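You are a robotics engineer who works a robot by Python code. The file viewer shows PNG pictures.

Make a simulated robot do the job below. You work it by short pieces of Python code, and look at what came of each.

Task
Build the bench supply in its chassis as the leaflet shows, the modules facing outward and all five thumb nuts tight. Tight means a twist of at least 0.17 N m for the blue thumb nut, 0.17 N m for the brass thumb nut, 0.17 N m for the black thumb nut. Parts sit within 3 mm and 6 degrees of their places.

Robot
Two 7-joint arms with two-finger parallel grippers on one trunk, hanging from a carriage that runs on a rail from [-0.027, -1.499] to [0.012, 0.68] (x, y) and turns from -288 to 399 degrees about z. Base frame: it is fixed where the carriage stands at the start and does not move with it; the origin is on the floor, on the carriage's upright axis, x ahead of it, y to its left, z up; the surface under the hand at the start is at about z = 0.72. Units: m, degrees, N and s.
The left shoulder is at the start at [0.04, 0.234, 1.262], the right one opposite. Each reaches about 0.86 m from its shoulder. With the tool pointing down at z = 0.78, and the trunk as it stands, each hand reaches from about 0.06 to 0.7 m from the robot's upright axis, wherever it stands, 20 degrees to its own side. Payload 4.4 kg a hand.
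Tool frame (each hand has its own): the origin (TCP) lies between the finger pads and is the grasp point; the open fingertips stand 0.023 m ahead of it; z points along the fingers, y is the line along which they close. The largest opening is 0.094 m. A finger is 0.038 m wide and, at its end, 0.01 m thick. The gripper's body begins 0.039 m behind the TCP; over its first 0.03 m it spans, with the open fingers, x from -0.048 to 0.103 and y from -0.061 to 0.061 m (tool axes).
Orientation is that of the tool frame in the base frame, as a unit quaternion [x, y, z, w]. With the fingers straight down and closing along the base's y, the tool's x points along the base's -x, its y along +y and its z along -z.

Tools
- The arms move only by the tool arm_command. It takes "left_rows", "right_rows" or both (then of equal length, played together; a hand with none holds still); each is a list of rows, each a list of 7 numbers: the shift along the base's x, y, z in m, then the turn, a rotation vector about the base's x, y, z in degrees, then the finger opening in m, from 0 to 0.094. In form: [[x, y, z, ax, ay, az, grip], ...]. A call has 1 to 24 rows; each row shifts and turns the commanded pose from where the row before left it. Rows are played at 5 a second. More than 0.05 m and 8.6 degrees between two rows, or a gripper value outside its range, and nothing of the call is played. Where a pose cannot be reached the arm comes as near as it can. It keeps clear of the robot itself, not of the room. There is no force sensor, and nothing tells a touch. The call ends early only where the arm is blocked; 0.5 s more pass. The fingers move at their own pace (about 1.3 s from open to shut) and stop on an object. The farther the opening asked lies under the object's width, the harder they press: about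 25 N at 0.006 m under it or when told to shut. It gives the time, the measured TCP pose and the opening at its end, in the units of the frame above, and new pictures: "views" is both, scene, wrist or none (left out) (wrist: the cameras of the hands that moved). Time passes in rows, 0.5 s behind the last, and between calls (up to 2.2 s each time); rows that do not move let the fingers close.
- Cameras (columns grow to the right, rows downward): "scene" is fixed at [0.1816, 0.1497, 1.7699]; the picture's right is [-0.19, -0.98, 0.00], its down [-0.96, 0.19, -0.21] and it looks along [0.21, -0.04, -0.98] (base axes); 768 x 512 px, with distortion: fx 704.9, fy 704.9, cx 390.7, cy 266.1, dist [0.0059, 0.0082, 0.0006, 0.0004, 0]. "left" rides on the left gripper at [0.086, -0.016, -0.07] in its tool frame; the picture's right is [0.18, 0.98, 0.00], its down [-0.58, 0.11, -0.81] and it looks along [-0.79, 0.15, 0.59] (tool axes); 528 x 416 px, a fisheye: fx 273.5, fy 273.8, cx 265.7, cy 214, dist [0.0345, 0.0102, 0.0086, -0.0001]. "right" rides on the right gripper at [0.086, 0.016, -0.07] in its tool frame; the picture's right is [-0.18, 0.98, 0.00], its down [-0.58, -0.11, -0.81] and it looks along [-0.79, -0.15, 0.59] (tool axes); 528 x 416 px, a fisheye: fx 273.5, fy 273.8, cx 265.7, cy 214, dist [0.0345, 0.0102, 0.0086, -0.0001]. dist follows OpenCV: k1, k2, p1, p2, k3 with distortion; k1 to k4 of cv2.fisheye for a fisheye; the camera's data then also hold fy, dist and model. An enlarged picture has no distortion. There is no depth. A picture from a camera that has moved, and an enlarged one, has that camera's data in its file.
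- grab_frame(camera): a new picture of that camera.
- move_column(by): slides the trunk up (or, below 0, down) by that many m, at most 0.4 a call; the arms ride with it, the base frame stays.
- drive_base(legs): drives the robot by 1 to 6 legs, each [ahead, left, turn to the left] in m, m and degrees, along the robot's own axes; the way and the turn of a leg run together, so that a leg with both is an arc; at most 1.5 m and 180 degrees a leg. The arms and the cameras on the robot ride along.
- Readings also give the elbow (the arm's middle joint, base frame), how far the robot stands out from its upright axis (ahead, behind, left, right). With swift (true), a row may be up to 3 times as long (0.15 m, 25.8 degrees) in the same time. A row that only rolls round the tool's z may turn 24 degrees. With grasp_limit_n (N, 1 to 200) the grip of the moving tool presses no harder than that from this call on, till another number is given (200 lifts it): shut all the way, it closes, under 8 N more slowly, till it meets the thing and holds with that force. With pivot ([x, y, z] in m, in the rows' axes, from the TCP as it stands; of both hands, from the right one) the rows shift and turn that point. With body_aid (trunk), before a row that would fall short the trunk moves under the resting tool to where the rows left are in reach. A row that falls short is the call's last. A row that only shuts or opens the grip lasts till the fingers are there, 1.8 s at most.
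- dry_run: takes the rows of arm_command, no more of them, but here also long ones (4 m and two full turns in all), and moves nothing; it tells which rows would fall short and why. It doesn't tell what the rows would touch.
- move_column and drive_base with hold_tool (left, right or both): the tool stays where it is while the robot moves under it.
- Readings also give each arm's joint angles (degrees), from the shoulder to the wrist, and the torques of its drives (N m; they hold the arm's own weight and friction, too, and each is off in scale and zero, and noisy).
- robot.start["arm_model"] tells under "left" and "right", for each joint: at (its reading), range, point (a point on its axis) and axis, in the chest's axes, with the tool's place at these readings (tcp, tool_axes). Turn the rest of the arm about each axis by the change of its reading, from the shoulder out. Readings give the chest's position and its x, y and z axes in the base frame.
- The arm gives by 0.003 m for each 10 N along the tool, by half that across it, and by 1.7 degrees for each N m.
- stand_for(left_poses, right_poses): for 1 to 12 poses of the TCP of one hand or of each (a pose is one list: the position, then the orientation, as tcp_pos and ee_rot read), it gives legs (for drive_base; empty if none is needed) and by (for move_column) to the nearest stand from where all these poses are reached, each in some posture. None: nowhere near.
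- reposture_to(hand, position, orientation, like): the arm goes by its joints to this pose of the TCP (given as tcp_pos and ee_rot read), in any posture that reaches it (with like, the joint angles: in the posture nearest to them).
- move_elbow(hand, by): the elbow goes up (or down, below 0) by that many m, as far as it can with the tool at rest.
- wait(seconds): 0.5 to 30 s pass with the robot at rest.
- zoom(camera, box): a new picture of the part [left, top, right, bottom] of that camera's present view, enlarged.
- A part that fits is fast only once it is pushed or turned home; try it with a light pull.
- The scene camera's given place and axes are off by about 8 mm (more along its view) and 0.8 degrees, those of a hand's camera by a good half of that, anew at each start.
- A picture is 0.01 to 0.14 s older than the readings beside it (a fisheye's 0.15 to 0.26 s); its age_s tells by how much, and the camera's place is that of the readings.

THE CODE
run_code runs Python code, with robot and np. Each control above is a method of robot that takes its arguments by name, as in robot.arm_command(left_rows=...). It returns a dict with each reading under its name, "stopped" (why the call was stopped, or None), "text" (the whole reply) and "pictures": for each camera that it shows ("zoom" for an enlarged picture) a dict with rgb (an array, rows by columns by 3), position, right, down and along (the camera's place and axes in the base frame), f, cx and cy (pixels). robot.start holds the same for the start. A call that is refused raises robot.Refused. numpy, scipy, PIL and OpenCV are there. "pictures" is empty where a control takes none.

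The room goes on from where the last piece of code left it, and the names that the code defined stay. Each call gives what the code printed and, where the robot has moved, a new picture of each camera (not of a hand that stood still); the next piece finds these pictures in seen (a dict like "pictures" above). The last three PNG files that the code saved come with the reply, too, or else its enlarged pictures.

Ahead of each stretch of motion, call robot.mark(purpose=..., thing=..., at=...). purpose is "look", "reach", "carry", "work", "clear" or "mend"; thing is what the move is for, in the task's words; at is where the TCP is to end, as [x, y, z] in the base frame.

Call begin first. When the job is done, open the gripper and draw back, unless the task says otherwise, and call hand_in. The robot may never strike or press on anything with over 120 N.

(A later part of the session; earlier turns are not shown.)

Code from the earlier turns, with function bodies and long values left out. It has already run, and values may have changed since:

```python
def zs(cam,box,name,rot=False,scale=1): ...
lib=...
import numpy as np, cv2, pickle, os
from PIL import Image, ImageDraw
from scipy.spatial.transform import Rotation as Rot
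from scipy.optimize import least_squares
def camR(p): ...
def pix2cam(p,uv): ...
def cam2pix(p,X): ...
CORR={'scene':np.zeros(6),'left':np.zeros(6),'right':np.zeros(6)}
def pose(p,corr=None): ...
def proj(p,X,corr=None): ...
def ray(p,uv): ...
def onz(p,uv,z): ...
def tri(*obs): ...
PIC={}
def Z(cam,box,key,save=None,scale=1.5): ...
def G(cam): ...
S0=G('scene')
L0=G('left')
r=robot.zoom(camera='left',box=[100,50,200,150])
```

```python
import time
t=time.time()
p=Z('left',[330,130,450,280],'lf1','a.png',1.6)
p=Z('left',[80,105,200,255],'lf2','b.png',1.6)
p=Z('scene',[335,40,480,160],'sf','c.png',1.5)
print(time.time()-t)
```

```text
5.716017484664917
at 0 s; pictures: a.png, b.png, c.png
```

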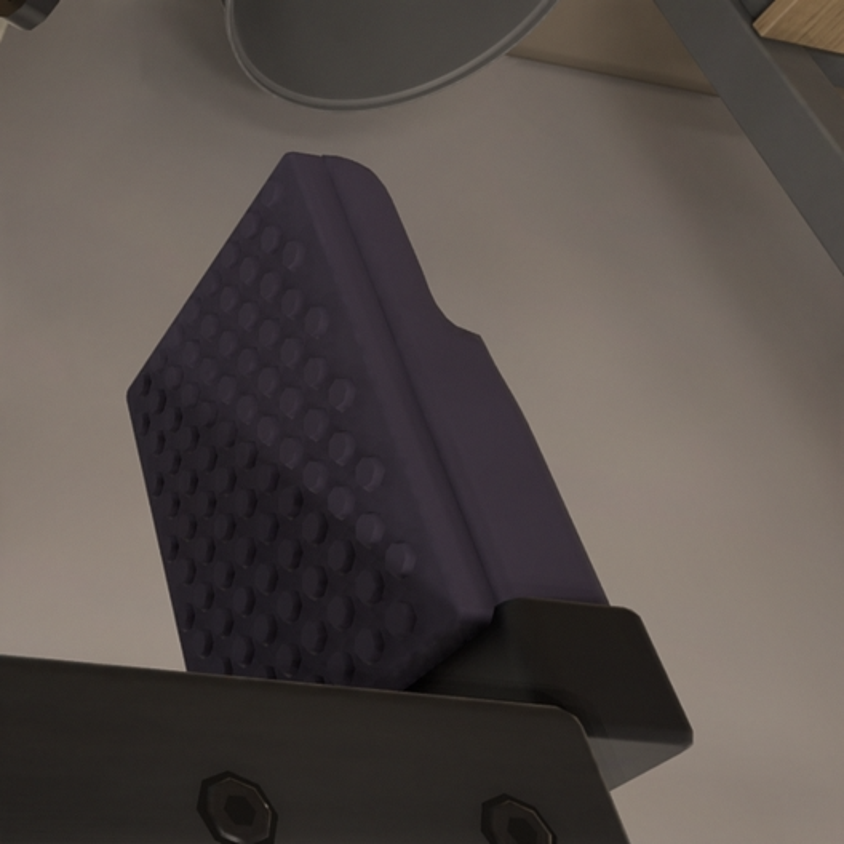

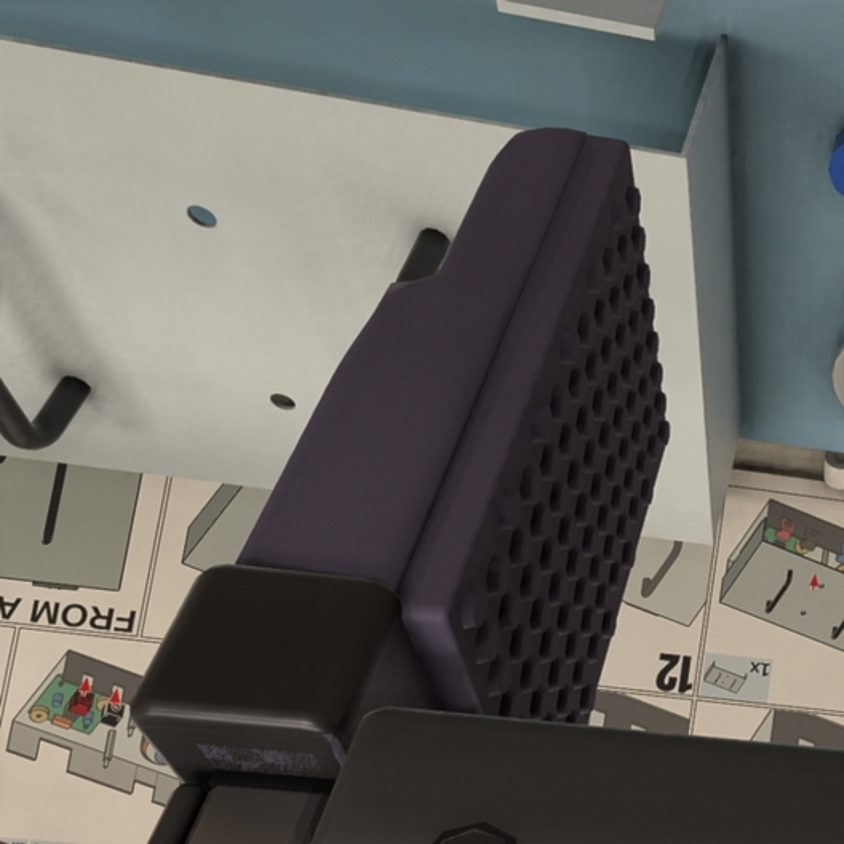

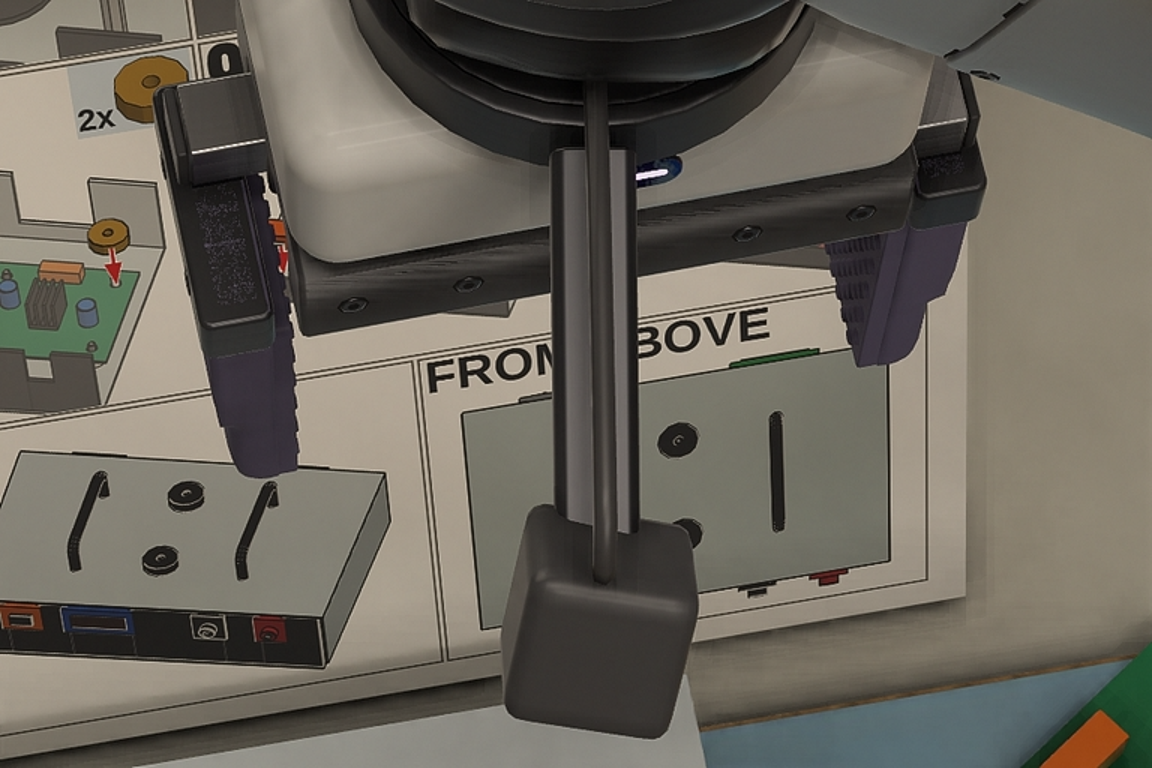

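```python
ST=robot.start
def toolT(r,h): return np.array(r[h+'_tcp_pos']),Rot.from_quat(r[h+'_ee_rot']).as_matrix()
t,Rt=toolT(ST,'left')
def ray_tool(p,uv,t,Rt):
    o,d=ray(p,uv); return Rt.T@(o-t),d@Rt
for key,y,pts in [('lf1',.047,[(289,153),(127,395),(455,612),(188,672)]),('lf2',-.047,[(629,145),(668,435),(443,610),(588,722)])]:
    o,d=ray_tool(PIC[key],pts,t,Rt); print(o)
    print(o+d*((y-o[1])/d[:,1])[:,None])
p=Z('left',[60,30,200,140],'l_ch','a.png',2)
p=Z('scene',[262,285,390,425],'s_chL','b.png',1.5)
p=Z('scene',[355,265,483,400],'s_chR','c.png',1.5)
```

```text
[ 0.0861 -0.0174 -0.0708]
[[ 0.0172  0.047   0.0246]
 [-0.0189  0.047   0.025 ]
 [ 0.0165  0.047  -0.0241]
 [-0.0193  0.047  -0.0104]]
[ 0.0861 -0.0174 -0.0708]
[[ 0.0134 -0.047   0.0301]
 [-0.0236 -0.047   0.0303]
 [ 0.0149 -0.047  -0.0224]
 [-0.0239 -0.047  -0.0071]]
at 0 s; pictures: a.png, b.png, c.png
```

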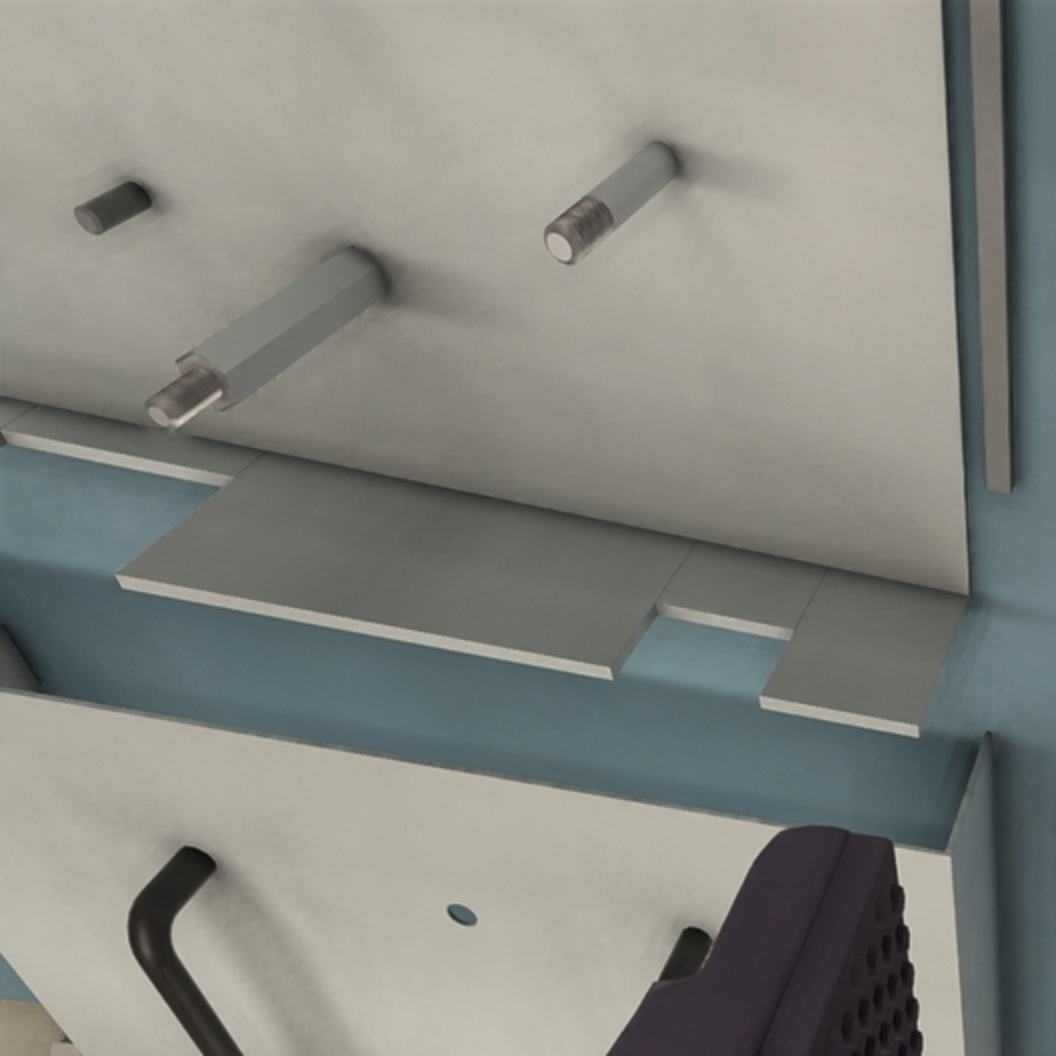

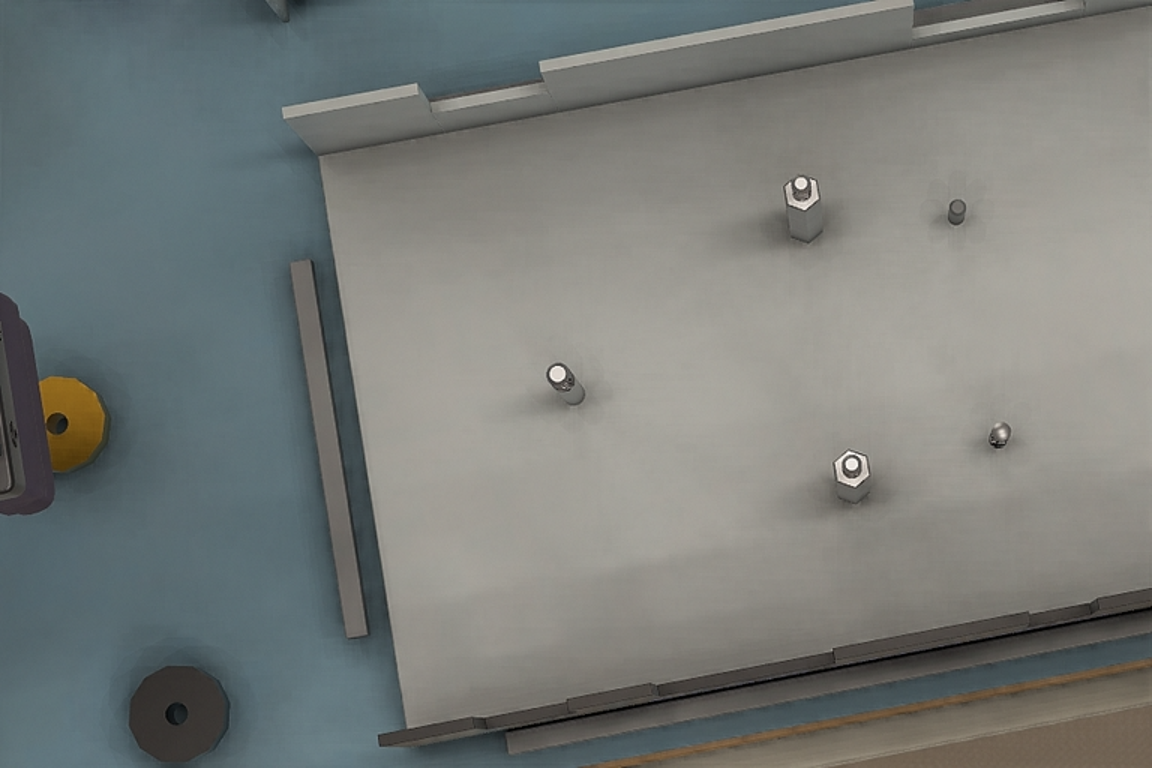

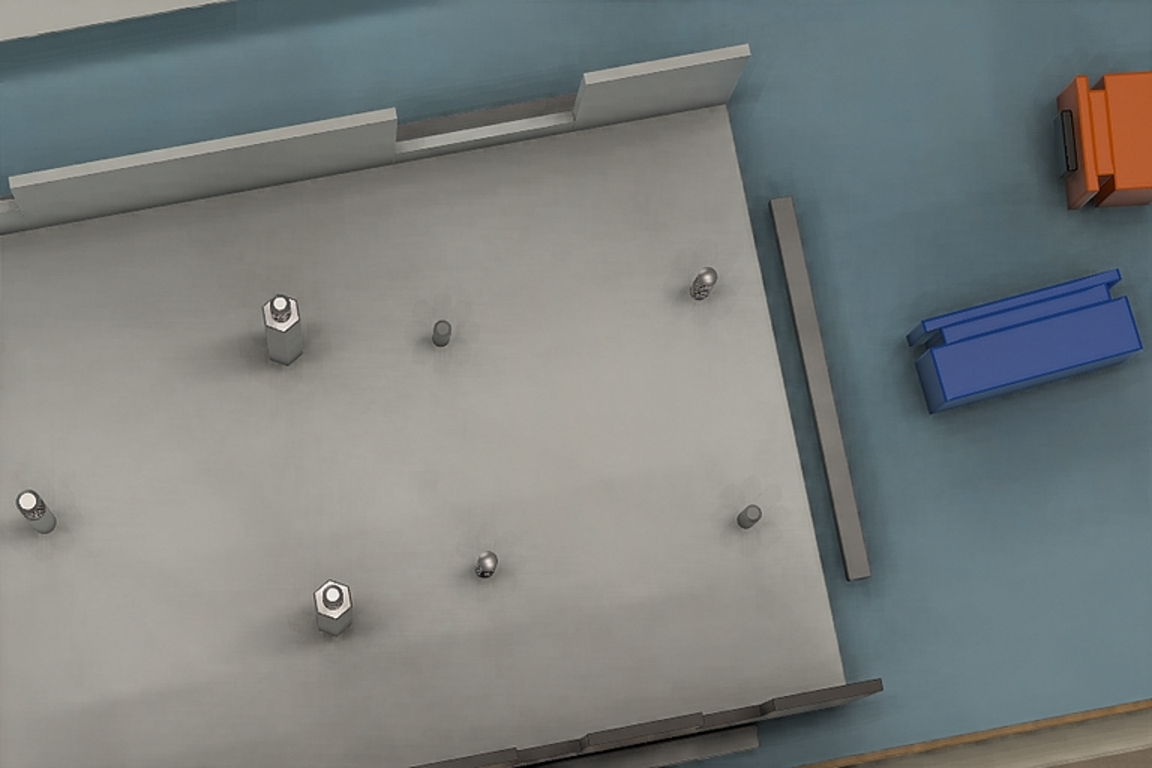

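```python
lib2 = r'''
from scipy.ndimage import map_coordinates, gaussian_filter
FULL={}
VID={'scene':'s0','left':'l0','right':'r0'}
VIEW={}
def newview(cam,name,r=None):
    p=G(cam); FULL[cam]=p; VID[cam]=name
    VIEW[name]=dict(cam=cam,position=np.array(p['position']),R=camR(p),full=p)
    if r is not None and cam!='scene':
        VIEW[name]['tool']=toolT(r,cam); VIEW[name]['w']=r[cam+'_width']
    return p
def ZX(cam,X,key,size=None,save=None,scale=1):
    F=FULL[cam]; uv=proj(F,X)[0]; H,W=F['rgb'].shape[:2]
    sx=size or (128 if cam=='scene' else 88); sy=sx*2/3 if cam=='scene' else sx
    l=min(max(uv[0]-sx/2,0),W-sx); t=min(max(uv[1]-sy/2,0),H-sy)
    p=Z(cam,[l,t,l+sx,t+sy],key,save,scale); p['view']=VID[cam]; return p
def ZB(cam,box,key,save=None,scale=1.5):
    p=Z(cam,box,key,save,scale); p['view']=VID[cam]; return p
def crop(p,uv,half,out=300,marks=(),polys=(),label=''):
    s=out/(2*half); M=np.array([[s,0,out/2-s*uv[0]],[0,s,out/2-s*uv[1]]])
    im=cv2.warpAffine(p['rgb'],M,(out,out),flags=cv2.INTER_CUBIC)
    g=im.astype(float); lo,hi=np.percentile(g[g.sum(2)>0] if (g.sum(2)>0).any() else g,[0.3,99.7]); im=np.clip((g-lo)/(hi-lo+1e-6),0,1)**0.8*255; im=im.astype(np.uint8).copy()
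    for P in polys:
        Q=np.array(P)*s+M[:,2]
        for q in Q: cv2.circle(im,(int(q[0]*16),int(q[1]*16)),12,(0,255,0),-1,cv2.LINE_AA,4)
    for m in marks:
        q=np.array(m)*s+M[:,2]; x,y=int(round(q[0])),int(round(q[1]))
        for a,b in [((x-9,y),(x-3,y)),((x+3,y),(x+9,y)),((x,y-9),(x,y-3)),((x,y+3),(x,y+9))]: cv2.line(im,a,b,(255,0,0),1)
    cv2.putText(im,label,(3,14),0,0.5,(255,255,0),1,cv2.LINE_AA)
    return im
def montage(ims,name,cols=4):
    h,w=ims[0].shape[:2]; rows=(len(ims)+cols-1)//cols; cols=min(cols,len(ims))
    M=np.zeros((rows*h,cols*w,3),np.uint8)
    for i,im in enumerate(ims): M[i//cols*h:(i//cols+1)*h,i%cols*w:(i%cols+1)*w]=im
    Image.fromarray(M).save(name)
def edges(p,U,N,w,sign=0,sig=1.0):
    # strongest colour edge along normals N within +-w px; sign>0: brighter outward
    if '_s' not in p: p['_s']=np.stack([gaussian_filter(p['rgb'][...,c].astype(float),sig) for c in range(3)],-1)
    ts=np.arange(-w-1,w+1.01,0.5); P=U[:,None,:]+ts[None,:,None]*N[:,None,:]
    T=np.c_[-N[:,1],N[:,0]]
    V=0
    for k in (-1.5,0,1.5):
        Q=P+k*T[:,None,:]
        V=V+np.stack([map_coordinates(p['_s'][...,c],[Q[...,1],Q[...,0]],order=1,mode='nearest') for c in range(3)],-1)/3
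    D=V[:,2:]-V[:,:-2]; g=np.linalg.norm(D,axis=2)
    if sign: g=g*(np.sign(D.sum(2))==sign)
    tt=ts[1:-1]; i=np.clip(g.argmax(1),1,len(tt)-2); a=np.arange(len(U))
    y0,y1,y2=g[a,i-1],g[a,i],g[a,i+1]; d=np.clip(0.5*(y0-y2)/(y0-2*y1+y2-1e-9),-1,1)
    t=tt[i]+0.5*d; H,W=p['rgb'].shape[:2]; E=U+t[:,None]*N
    ok=(E[:,0]>2)&(E[:,0]<W-3)&(E[:,1]>2)&(E[:,1]<H-3)
    return E,y1*ok
def basis(n):
    n=np.array(n,float);n/=np.linalg.norm(n); a=np.array([1.,0,0]) if abs(n[0])<.9 else np.array([0,1.,0])
    a=a-n*(a@n);a/=np.linalg.norm(a); return a,np.cross(n,a),n
def onplane(p,uv,X,n):
    o,d=ray(p,uv); return o+d*(((np.array(X)-o)@n)/(d@n))[:,None]
def fitcirc(p,X,r,n=(0,0,1),w=(8,4,2.5),sign=0,arc=None,fixr=False,N=72,uv=None):
    a,b,n=basis(n); X=np.array(X,float)
    if uv is not None: X=onplane(p,uv,X,n)[0]
    th=np.radians(np.arange(N)*360/N) if arc is None else np.radians(np.concatenate([np.arange(x,y,360/N) for x,y in arc]))
    D=np.outer(np.cos(th),a)+np.outer(np.sin(th),b); T=np.cross(n,D)
    for ww in w:
        U=proj(p,X+r*D); Tp=proj(p,X+r*D+1e-5*T)-U; Nn=np.c_[Tp[:,1],-Tp[:,0]]; Nn/=np.linalg.norm(Nn,axis=1)[:,None]
        Nn*=np.sign(((U-proj(p,X))*Nn).sum(1))[:,None]
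        E,g=edges(p,U,Nn,ww,sign); Q=onplane(p,E,X,n)-X; q=np.c_[Q@a,Q@b]*1000
        wt=np.clip(g/(np.percentile(g,60)+1e-6),0,1); px=1000*np.linalg.norm(X-pose(p)[0])/p['f']
        f=lambda v:wt*(np.hypot(q[:,0]-v[0],q[:,1]-v[1])-(r*1000 if fixr else v[2]))
        s=least_squares(f,[0,0,r*1000],loss='cauchy',f_scale=px*max(.5,ww/5))
        X=X+(s.x[0]*a+s.x[1]*b)/1000
        if not fixr: r=s.x[2]/1000
    return dict(X=X,r=r,uv=proj(p,X)[0],E=E[wt>.3],res=float(np.median(abs(s.fun))),p=p)
def showfit(f,label='',half=None,out=300):
    h=half or max(14,1.6*np.abs(f['E']-f['uv']).max())
    return crop(f['p'],f['uv'],h,out,[f['uv']],[f['E']],label)
OBS=[]; LM={}
def addobs(name,p,uv,sig=1.0,view=None):
    v=view or p['view']
    OBS[:]=[o for o in OBS if not(o[0]==name and o[1]==v)]
    OBS.append((name,v,pix2cam(p,uv)[0],sig/p['f']))
'''
open('lib2.py','w').write(lib2); exec(lib2)
newview('scene','s0'); newview('left','l0',ST); newview('right','r0',ST)
for k in ('l_ch',): PIC[k]['view']='l0'
for k in ('s_chL','s_chR'): PIC[k]['view']='s0'
Lp={'stud':(559,246),'post1':(158,413),'s_rl':(87,221),'wRLi':(919,727),'wRLo':(918,737),'gyLi':(761,697),'gyLo':(762,708),'gyRi':(611,669),'gyRo':(613,680),'gnLi':(116,575),'flRL':(968,596),'barLi':(989,491),'barLo':(1011,493)}
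Sp={'stud':(558,373),'post1':(801,184),'s_rl':(957,207),'wRLi':(284,118),'wRLo':(282,107),'gyLi':(419,95),'gyLo':(417,84),'gyRi':(542,73),'gyRo':(540,62),'gnLi':(913,6),'flRL':(319,155),'barLi':(311,260),'barLo':(291,263)}
ims=[]
for k in Lp:
    X,e=tri((PIC['l_ch'],Lp[k]),(PIC['s_chL'],Sp[k])); LM[k]=X; print(k,X,e)
    ims+= [crop(PIC['l_ch'],Lp[k],20,200,[Lp[k]],label=k),crop(PIC['s_chL'],Sp[k],20,200,[Sp[k]],label=k)]
montage(ims,'a.png',6)
```

```text
stud [0.2811 0.2212 0.8173] [3.52, 3.52]
post1 [0.3135 0.1537 0.828 ] [3.86, 3.86]
s_rl [0.3082 0.116  0.7714] [3.37, 3.37]
wRLi [0.3546 0.273  0.8176] [7.28, 7.28]
wRLo [0.3573 0.2728 0.8174] [7.62, 7.62]
gyLi [0.3543 0.2404 0.8164] [6.34, 6.34]
gyLo [0.357  0.2403 0.8162] [6.59, 6.59]
gyRi [0.3544 0.2103 0.8147] [5.64, 5.64]
gyRo [0.3571 0.2101 0.8145] [5.92, 5.92]
gnLi [0.3545 0.1172 0.8099] [4.44, 4.44]
flRL [0.3528 0.2731 0.7641] [7.35, 7.35]
barLi [0.3255 0.2797 0.7717] [6.19, 6.19]
barLo [0.3255 0.2845 0.7715] [6.64, 6.64]
at 0 s; pictures: a.png
```

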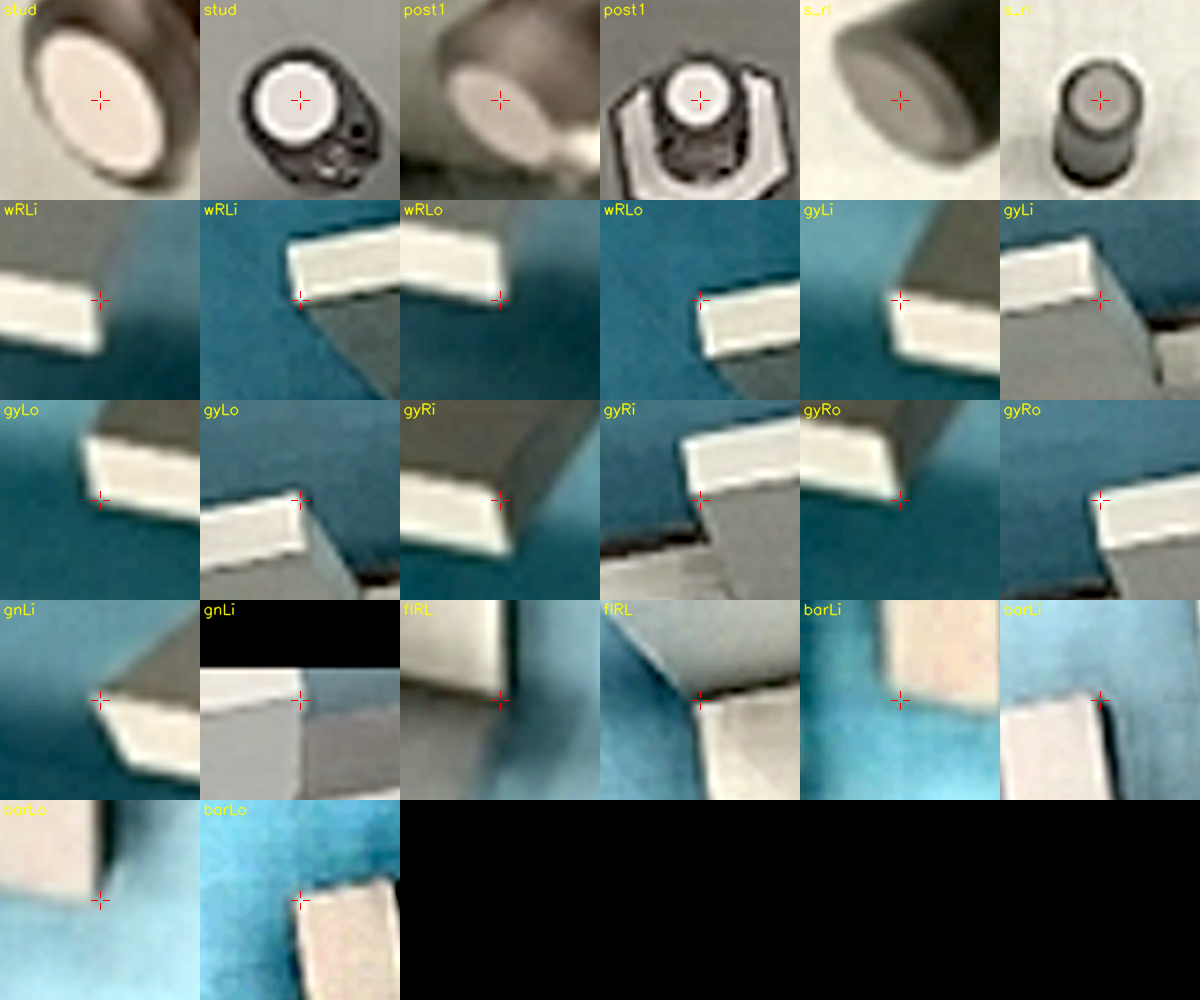

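```python
for k in Lp:
    addobs(k,PIC['l_ch'],Lp[k],1.3); addobs(k,PIC['s_chL'],Sp[k],1.0)
p=ZB('left',[198,100,318,212],'l_parts','a.png',2)
p=ZB('scene',[128,135,278,305],'s_parts','b.png',2)
p=ZB('right',[400,0,510,80],'r_parts','c.png',2)
```

```text
at 0 s; pictures: a.png, b.png, c.png
```

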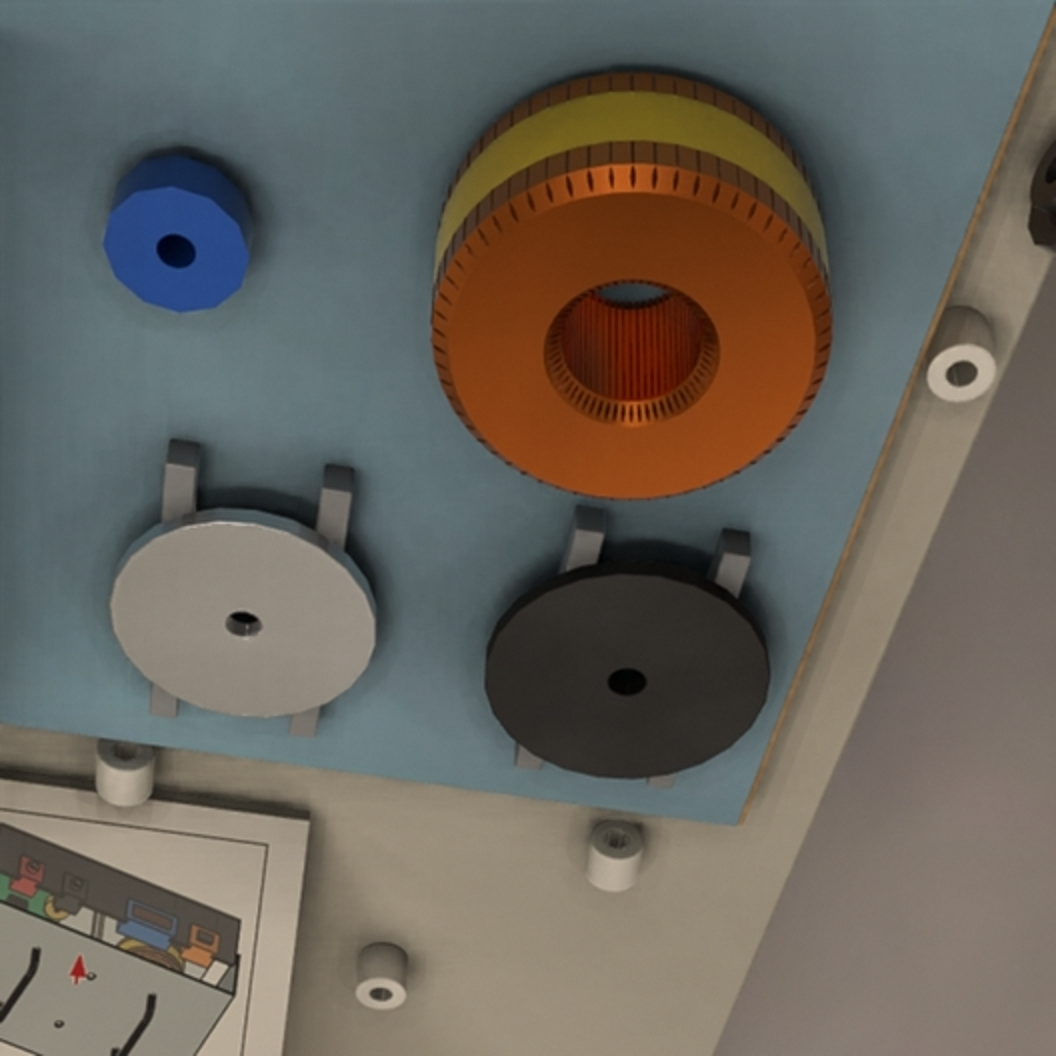

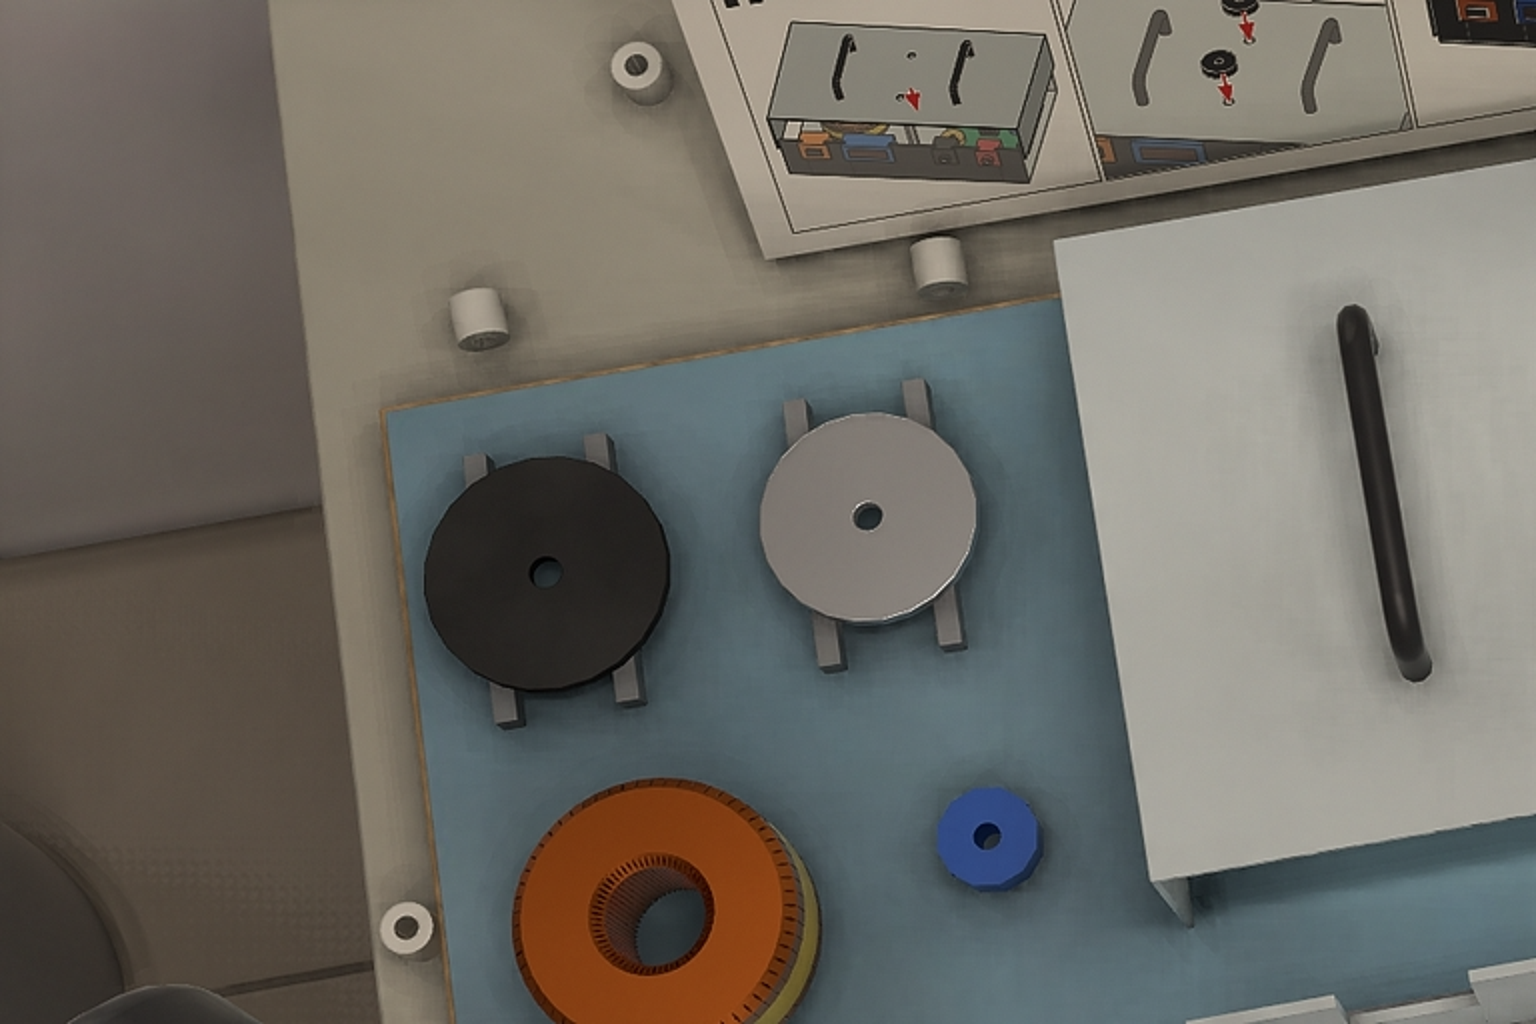

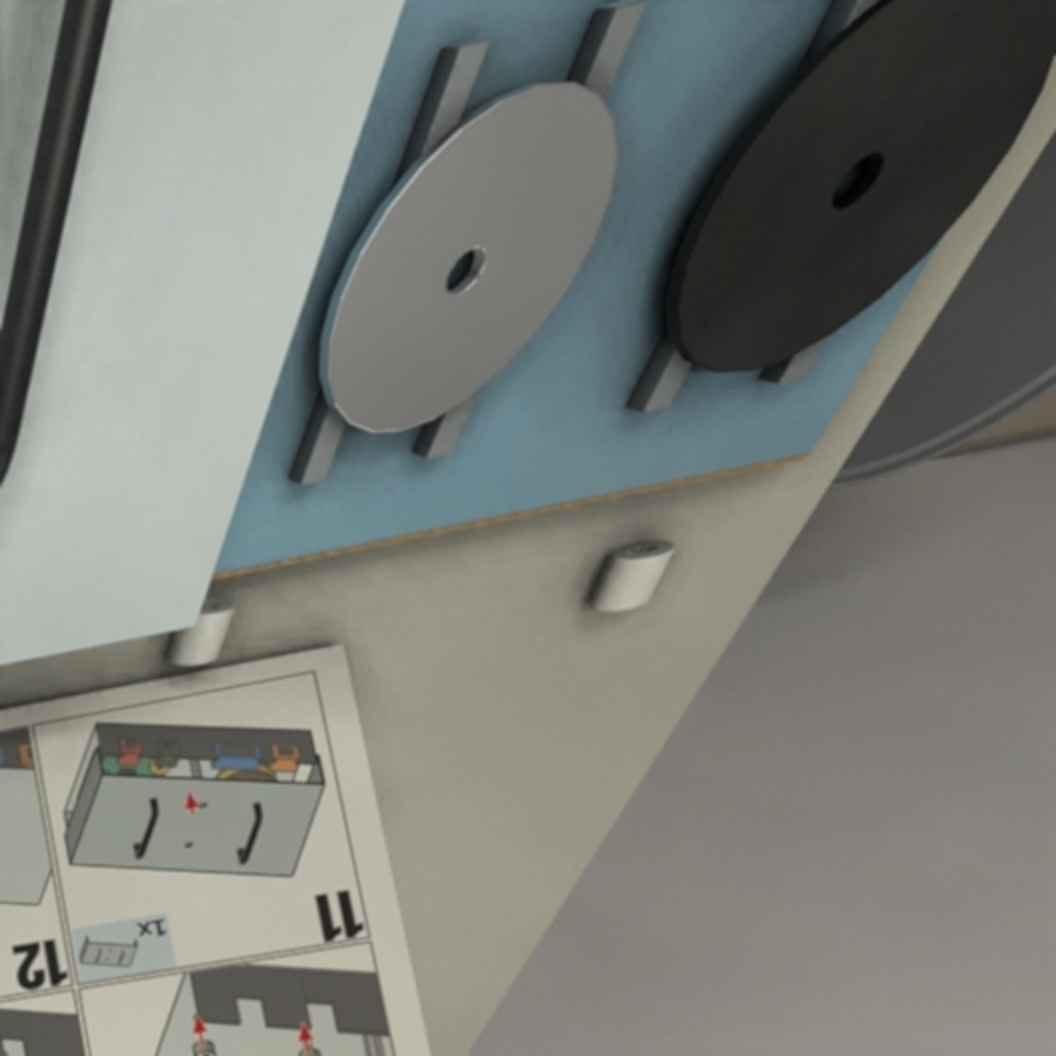

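```python
p=ZB('right',[110,0,250,100],'r_pcb','a.png',2)
p=ZB('scene',[420,110,560,230],'s_pcb','b.png',1.5)
p=ZB('left',[0,10,110,170],'l_right','c.png',2)
```

```text
at 0 s; pictures: a.png, b.png, c.png
```

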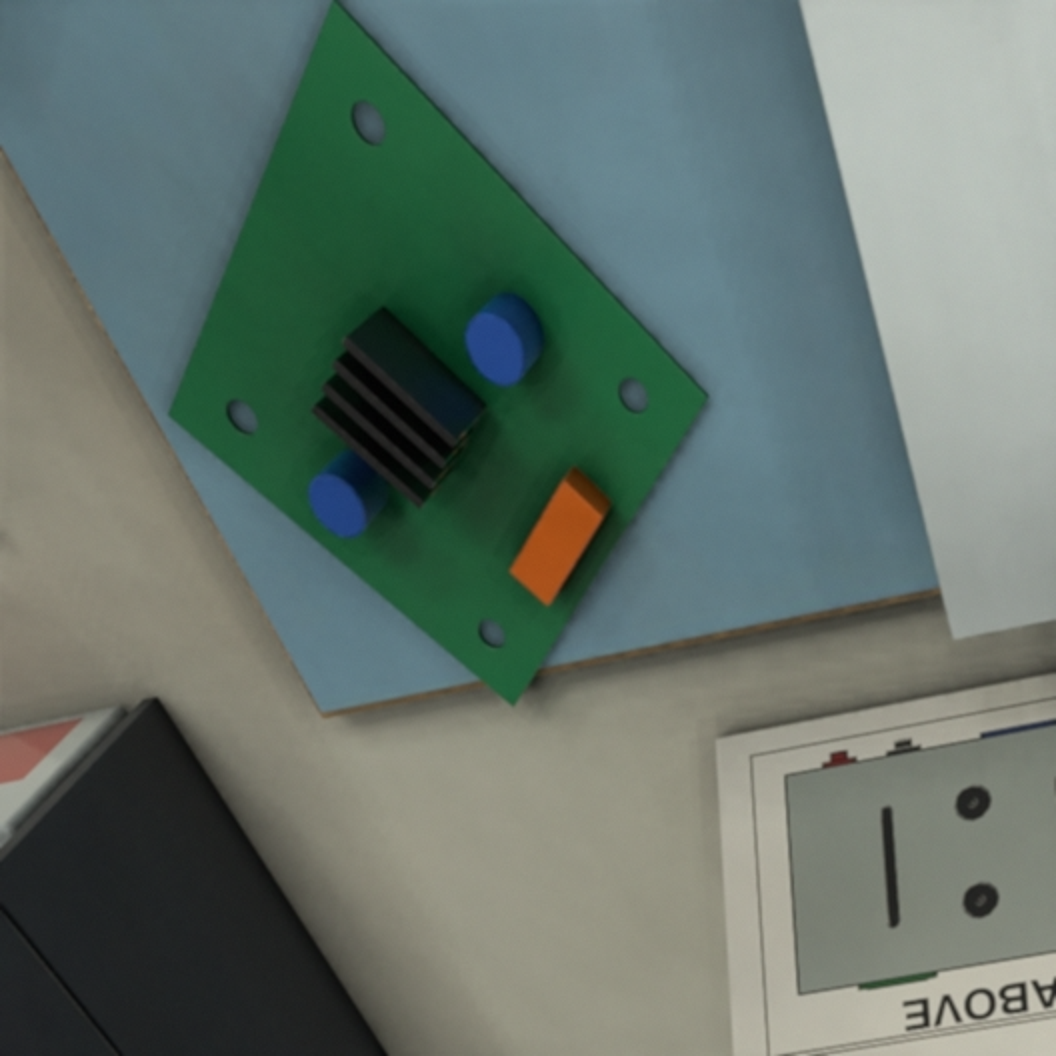

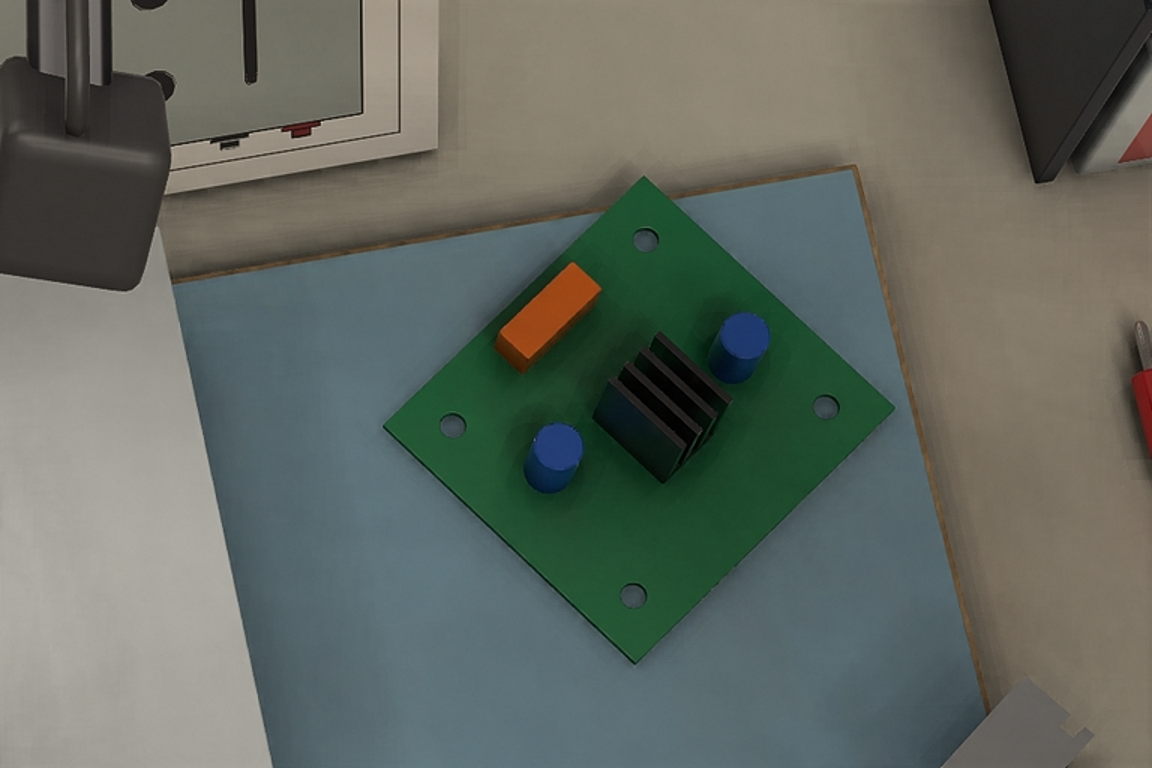

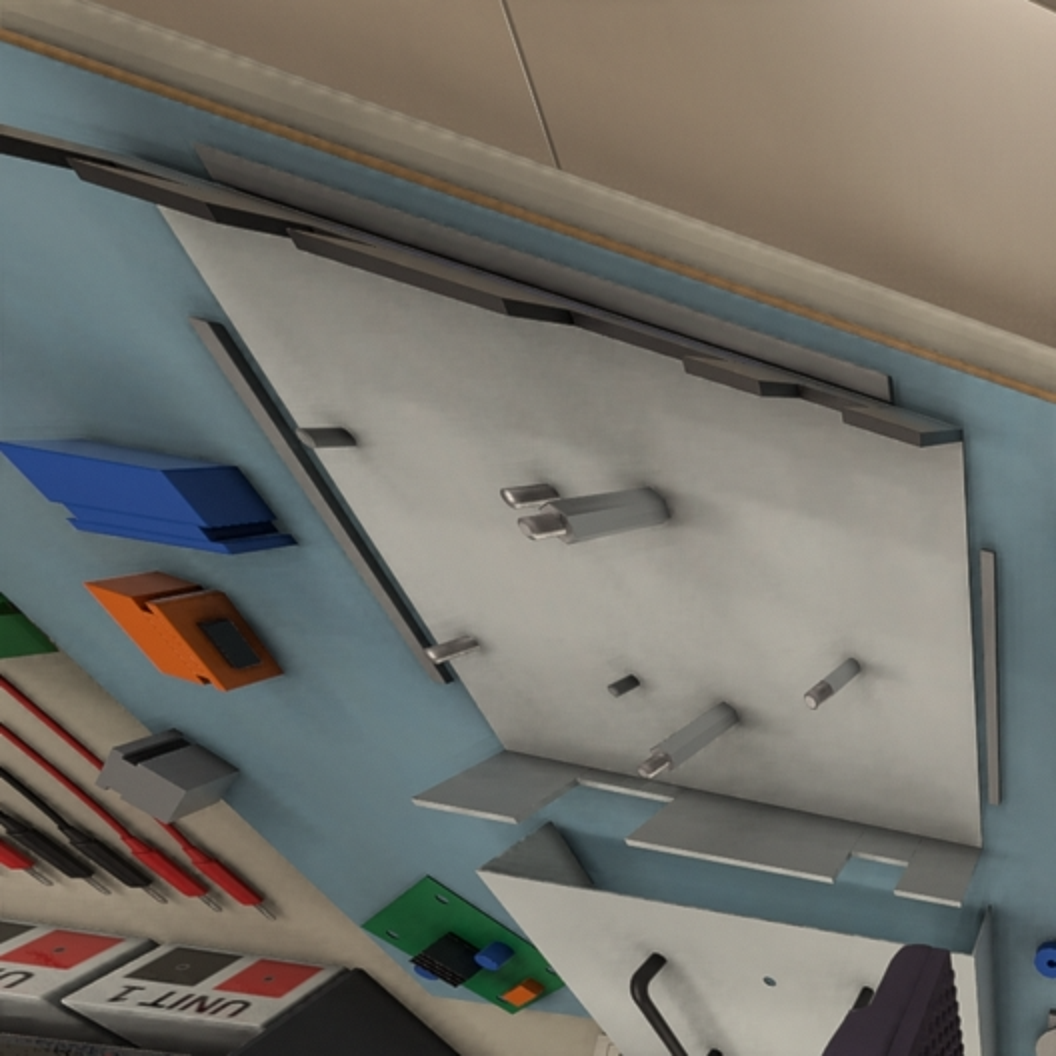

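```python
def addmany(key,d,sig=1.3):
    for k,uv in d.items(): addobs(k,PIC[key],uv,sig)
addmany('l_parts',{'blue':(176,250),'disc':(244,624),'pad':(627,681),'sp4':(962,372),'sp1':(381,993),'lfBLi':(267,846),'lfBL':(310,820),'matRL':(741,825)})
addmany('s_parts',{'blue':(987,836),'disc':(867,516),'pad':(546,572),'sp4':(406,927),'sp1':(636,65),'lfBLi':(794,233),'lfBL':(766,259),'matRL':(380,410),'lidRL':(1054,240),'lidFL':(1150,881)})
addmany('r_parts',{'disc':(467,270),'pad':(858,180),'lfBLi':(314,672),'lfBL':(343,645),'matRL':(808,457),'lidRL':(195,625)},1.8)
addmany('l_ch',{'lidFL':(949,855)})
addmany('s_pcb',{'hRL':(453,425),'hRR':(646,239),'hFR':(826,407),'hFL':(633,595),'pRL':(384,427),'pRR':(644,177),'pFR':(895,407),'pFL':(635,662),'matRR':(857,165),'lfBRi':(400,132),'lfBR':(437,148)})
addmany('r_pcb',{'hFL':(368,121),'hFR':(241,416),'hRL':(633,394),'hRR':(491,632),'pFR':(168,413),'pRL':(708,397),'pRR':(513,706),'matRR':(323,716),'lfBRi':(751,757),'lfBR':(716,739)},1.8)
addmany('l_right',{'pFL':(428,876),'pFR':(362,925),'hFL':(442,899),'hFR':(391,935),'pRR':(513,1012),'flRR':(502,749),'wRRi':(412,799),'post2':(526,528),'s_fr':(305,436)},1.5)
addmany('s_chR',{'flRR':(726,105),'wRRi':(750,55),'post2':(334,594),'s_fr':(750,514),'gnLi':(396,119)})
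lib3=r'''
from scipy.sparse import lil_matrix
LEVEL=[['wRLi','wRLo','gyLi','gyLo','gyRi','gyRo','gnLi','wRRi'],['flRL','flRR'],['matRL','matRR'],['post1','post2'],['s_rl','s_fr'],['hRL','hRR','hFR','hFL','pRL','pRR','pFR','pFL'],['lidRL','lidFL'],['sp1','sp4'],['barLi','barLo'],['lfBLi','lfBRi']]
PLUMB=[('wRLi','flRL'),('wRRi','flRR')]
FOBS=[]   # finger observations (cam, side, corner, width, dir)
DV={}
SIGV=(0.0004,np.radians(0.05))
NOM={'left':None,'right':None}
def vpose(v,corr,dv):
    V=VIEW[v]; c=corr[V['cam']]; R=V['R']@Rot.from_rotvec(dv[3:]).as_matrix()
    return V['position']+dv[:3]+R@c[:3], R@Rot.from_rotvec(c[3:]).as_matrix()
def BA(verbose=True,extra=None,nextra=0):
    cnt={}
    for o in OBS: cnt[o[0]]=cnt.get(o[0],0)+1
    names=[k for k in cnt if cnt[k]>=2]; ob=[o for o in OBS if o[0] in names]
    views=sorted({o[1] for o in ob}); cams=['scene','left','right']
    for k in names:
        A=np.zeros((3,3));b=np.zeros(3)
        for o in ob:
            if o[0]==k:
                c,R=vpose(o[1],CORR,DV.get(o[1],np.zeros(6))); d=R@o[2]; M=np.eye(3)-np.outer(d,d);A+=M;b+=M@c
        LM[k]=np.linalg.solve(A+1e-9*np.eye(3),b)
    x0=np.concatenate([CORR[c] for c in cams]+[DV.get(v,np.zeros(6)) for v in views]+[LM[k] for k in names]+[np.zeros(nextra)])*1000
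    li=np.array([names.index(o[0]) for o in ob]); vi=np.array([views.index(o[1]) for o in ob]); D=np.array([o[2] for o in ob]); sg=np.array([o[3] for o in ob])
    B1=np.cross(D,[0.1,1,0.05]);B1/=np.linalg.norm(B1,axis=1)[:,None];B2=np.cross(D,B1)
    nv=len(views)
    def unpack(x):
        x=x/1000; return {c:x[6*i:6*i+6] for i,c in enumerate(cams)},x[18:18+6*nv].reshape(-1,6),x[18+6*nv:18+6*nv+3*len(names)].reshape(-1,3),x[18+6*nv+3*len(names):]
    def f(x):
        corr,dv,P,ex=unpack(x); Ps=[vpose(v,corr,dv[i]) for i,v in enumerate(views)]
        C=np.array([a for a,b in Ps])[vi];Rr=np.array([b for a,b in Ps])[vi]
        d=np.einsum('ni,nij->nj',P[li]-C,Rr); d/=np.linalg.norm(d,axis=1)[:,None]
        r=[(d*B1).sum(1)/sg,(d*B2).sum(1)/sg]
        r+=[corr['scene']/np.array([.006,.006,.01,.01,.01,.01])]+[corr[c]/np.array([.003,.003,.004,.005,.005,.005]) for c in cams[1:]]
        for i,v in enumerate(views):
            s=(1e-6,1e-6) if VIEW[v]['cam']=='scene' else SIGV
            r.append(dv[i]/np.repeat(s,3))
        for g in LEVEL:
            z=np.array([P[names.index(k)][2] for k in g if k in names])
            if len(z)>1: r.append((z-z.mean())/.0002)
        for a,b in PLUMB:
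            if a in names and b in names: r.append((P[names.index(a)]-P[names.index(b)])[:2]/.0002)
        if extra: r.append(extra(corr,{k:P[i] for i,k in enumerate(names)},ex))
        return np.concatenate(r)
    s=least_squares(f,x0,loss='soft_l1',f_scale=2.0,x_scale='jac',max_nfev=60)
    corr,dv,P,ex=unpack(s.x); CORR.update(corr)
    for i,v in enumerate(views): DV[v]=dv[i]
    for i,k in enumerate(names): LM[k]=P[i]
    n=len(ob); e=np.hypot(s.fun[:n],s.fun[n:2*n]); cov=np.linalg.pinv(s.jac.T@s.jac); sd=np.sqrt(np.diag(cov))
    if verbose:
        for i,c in enumerate(cams): print(c,'mm',CORR[c][:3]*1000,'deg',np.degrees(CORR[c][3:]),'sd',sd[6*i:6*i+3].round(2),np.degrees(sd[6*i+3:6*i+6]/1000).round(2))
        print('rms',np.sqrt((e**2).mean()),'bad',[(ob[i][0],ob[i][1],round(e[i],1)) for i in np.argsort(-e)[:6]],'ex',ex)
    return {k:sd[18+6*nv+3*i:18+6*nv+3*i+3] for i,k in enumerate(names)}
'''
open('lib3.py','w').write(lib3); exec(lib3)
sd=BA()
for k in sd: print(k,LM[k],sd[k].round(1))
```

```text
scene mm [-0.0657  2.1735 36.0227] deg [-0.0841  0.1465  0.2692] sd [ 4.56  3.97 12.66] [0.2  0.22 0.25]
left mm [ 5.9721  8.3087 -6.7289] deg [-0.3302  0.2652 -0.0778] sd [4.54 4.42 3.78] [0.2  0.23 0.19]
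right mm [13.3866 -4.7697 -2.9571] deg [0.0806 0.5269 0.8862] sd [5.16 3.71 3.72] [0.25 0.25 0.24]
rms 1.4574694174716547 bad [('lfBR', 'r0', np.float64(11.1)), ('flRR', 's0', np.float64(1.8)), ('lfBR', 's0', np.float64(1.8)), ('lidFL', 's0', np.float64(1.6)), ('gyRi', 'l0', np.float64(1.5)), ('lfBRi', 'r0', np.float64(1.5))] ex []
stud [0.2855 0.2179 0.8076] [3.7 4.  7.6]
post1 [0.3155 0.1523 0.8287] [3.5 4.4 7.3]
s_rl [0.31   0.1154 0.7726] [3.6 4.8 8.3]
wRLi [0.3582 0.2714 0.8139] [3.5 4.1 7.5]
wRLo [0.3609 0.2711 0.8138] [3.5 4.1 7.5]
gyLi [0.3574 0.2385 0.8139] [3.5 4.  7.5]
gyLo [0.36   0.2384 0.8139] [3.5 4.  7.5]
gyRi [0.3568 0.2085 0.8139] [3.5 4.1 7.5]
gyRo [0.3594 0.2084 0.8139] [3.5 4.1 7.5]
gnLi [0.3551 0.1175 0.8139] [3.5 4.8 7.5]
flRL [0.3581 0.2715 0.7542] [3.5 4.1 8.6]
barLi [0.3318 0.278  0.7563] [3.6 4.2 8.6]
barLo [0.3318 0.2831 0.7563] [3.6 4.2 8.6]
blue [0.4226 0.3159 0.7637] [3.9 4.4 8.5]
disc [0.505  0.3319 0.7633] [4.8 4.6 8.5]
pad [0.5065 0.4085 0.7632] [4.9 5.4 8.6]
sp4 [0.431  0.4551 0.7513] [4.1 6.  8.8]
sp1 [0.6343 0.3725 0.7514] [6.9 5.1 8.8]
lfBLi [0.583  0.3408 0.7525] [6.  4.8 8.8]
lfBL [0.5805 0.3499 0.7456] [6.  4.9 8.9]
matRL [0.5591 0.4456 0.7501] [5.7 5.9 8.8]
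lidRL [0.5467 0.2716 0.8084] [5.4 4.3 7.7]
lidFL [0.3941 0.2745 0.8084] [3.6 4.1 7.7]
hRL [ 0.5004 -0.0359  0.7566] [4.8 7.1 8.7]
hRR [ 0.5353 -0.0894  0.7566] [5.4 8.1 8.7]
hFR [ 0.4878 -0.1201  0.7566] [4.7 8.6 8.7]
hFL [ 0.453  -0.0666  0.7566] [4.3 7.6 8.7]
pRL [ 0.5033 -0.0204  0.7566] [4.8 6.9 8.7]
pRR [ 0.5504 -0.0924  0.7566] [5.6 8.1 8.7]
pFR [ 0.4846 -0.1354  0.7565] [4.7 8.9 8.7]
pFL [ 0.4375 -0.0634  0.7566] [4.1 7.5 8.7]
matRR [ 0.5457 -0.1432  0.7501] [5.6 9.1 8.8]
lfBRi [ 0.574  -0.0407  0.7525] [5.9 7.3 8.8]
lfBR [ 0.5488 -0.0373  0.8034] [16.  10.5 39.9]
flRR [0.3533 0.0339 0.7541] [3.5 5.9 8.6]
wRRi [0.3533 0.0337 0.8139] [3.5 5.9 7.5]
post2 [0.2491 0.1531 0.8287] [3.9 4.3 7.3]
s_fr [0.2517 0.0524 0.7726] [4.  5.6 8.3]
at 0 s; pictures: none, as the robot has not moved
```

```python
def synth(p,F):
    h,w=p['rgb'].shape[:2]; u,v=np.meshgrid(np.arange(w),np.arange(h)); d=pix2cam(p,np.c_[u.ravel(),v.ravel()]); d=d@camR(p).T@camR(F)
    q=cam2pix(F,d).astype(np.float32); return cv2.remap(F['rgb'],q[:,0].reshape(h,w),q[:,1].reshape(h,w),cv2.INTER_CUBIC)
for k in ['l_parts','l_ch','r_parts','r_pcb','s_parts','s_pcb','s_chL']:
    p=PIC[k]; s=synth(p,FULL[p['cam']])
    a=cv2.GaussianBlur(cv2.cvtColor(p['rgb'],cv2.COLOR_RGB2GRAY),(0,0),5).astype(np.float32); b=cv2.GaussianBlur(cv2.cvtColor(s,cv2.COLOR_RGB2GRAY),(0,0),2).astype(np.float32)
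    W=np.eye(2,3,dtype=np.float32); cc,W=cv2.findTransformECC(a,b,W,cv2.MOTION_AFFINE)
    print(k,round(p['f']),cc,W.ravel(), W@np.array([a.shape[1]/2,a.shape[0]/2,1])-np.array([a.shape[1]/2,a.shape[0]/2]))
OBS[:]=[o for o in OBS if o[0]!='lfBR']
sd=BA()
print(LM['matRL'],LM['matRR'],LM['wRLi']-LM['wRRi'],LM['wRLi']-LM['flRL'])
```

```text
l_parts 2246 0.9754128661269817 [ 0.9973  0.0001 -3.2237  0.0002  0.9966 -1.6696] [-4.6206 -3.3981]
l_ch 1285 0.9388557247386987 [ 1.0048  0.     -6.0881  0.0184  0.9665 14.9011] [-3.5324  6.9372]
r_parts 1138 0.383361639940135 [ 1.0273 -0.0531 39.0667 -0.113   0.9905 33.4581] [ 25.4425 -31.2509]
r_pcb 1457 0.5328999638985285 [ 1.0093 -0.0378 18.3073  0.0201  0.9227 51.9017] [ 3.2708 21.73  ]
s_parts 4246 0.9902137855960821 [ 0.9999 -0.0002 -1.4964  0.0002  0.9993 -1.3256] [-1.6643 -1.5442]
s_pcb 4512 0.9924929433606325 [ 1.0004  0.0001 -1.8422 -0.0007  0.9955 -0.6726] [-1.5429 -2.8027]
s_chL 3869 0.9871980092904862 [ 1.0012 -0.001  -1.9637  0.0002  1.0001 -1.9984] [-1.6435 -1.8593]
scene mm [2.1131 3.4599 6.5604] deg [0.1936 1.0247 0.2808] sd [3.56 3.88 6.93] [0.19 0.19 0.2 ]
left mm [ 0.2068  0.6217 -6.234 ] deg [-0.0641  0.1219 -0.0382] sd [2.6  2.48 3.71] [0.18 0.19 0.16]
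right mm [1.0081 0.3433 6.587 ] deg [0.0323 0.0125 0.2443] sd [2.5  2.45 4.18] [0.24 0.2  0.19]
rms 0.516753202629467 bad [('lidFL', 'l0', np.float64(1.5)), ('barLi', 'l0', np.float64(1.3)), ('gyRi', 'l0', np.float64(1.2)), ('lidFL', 's0', np.float64(1.2)), ('pRR', 'l0', np.float64(1.0)), ('gyLi', 'l0', np.float64(0.9))] ex []
[0.5733 0.4426 0.7245] [ 0.5607 -0.1791  0.7245] [ 0.0052  0.2501 -0.    ] [0.     0.0001 0.0631]
at 0 s; pictures: none, as the robot has not moved
```

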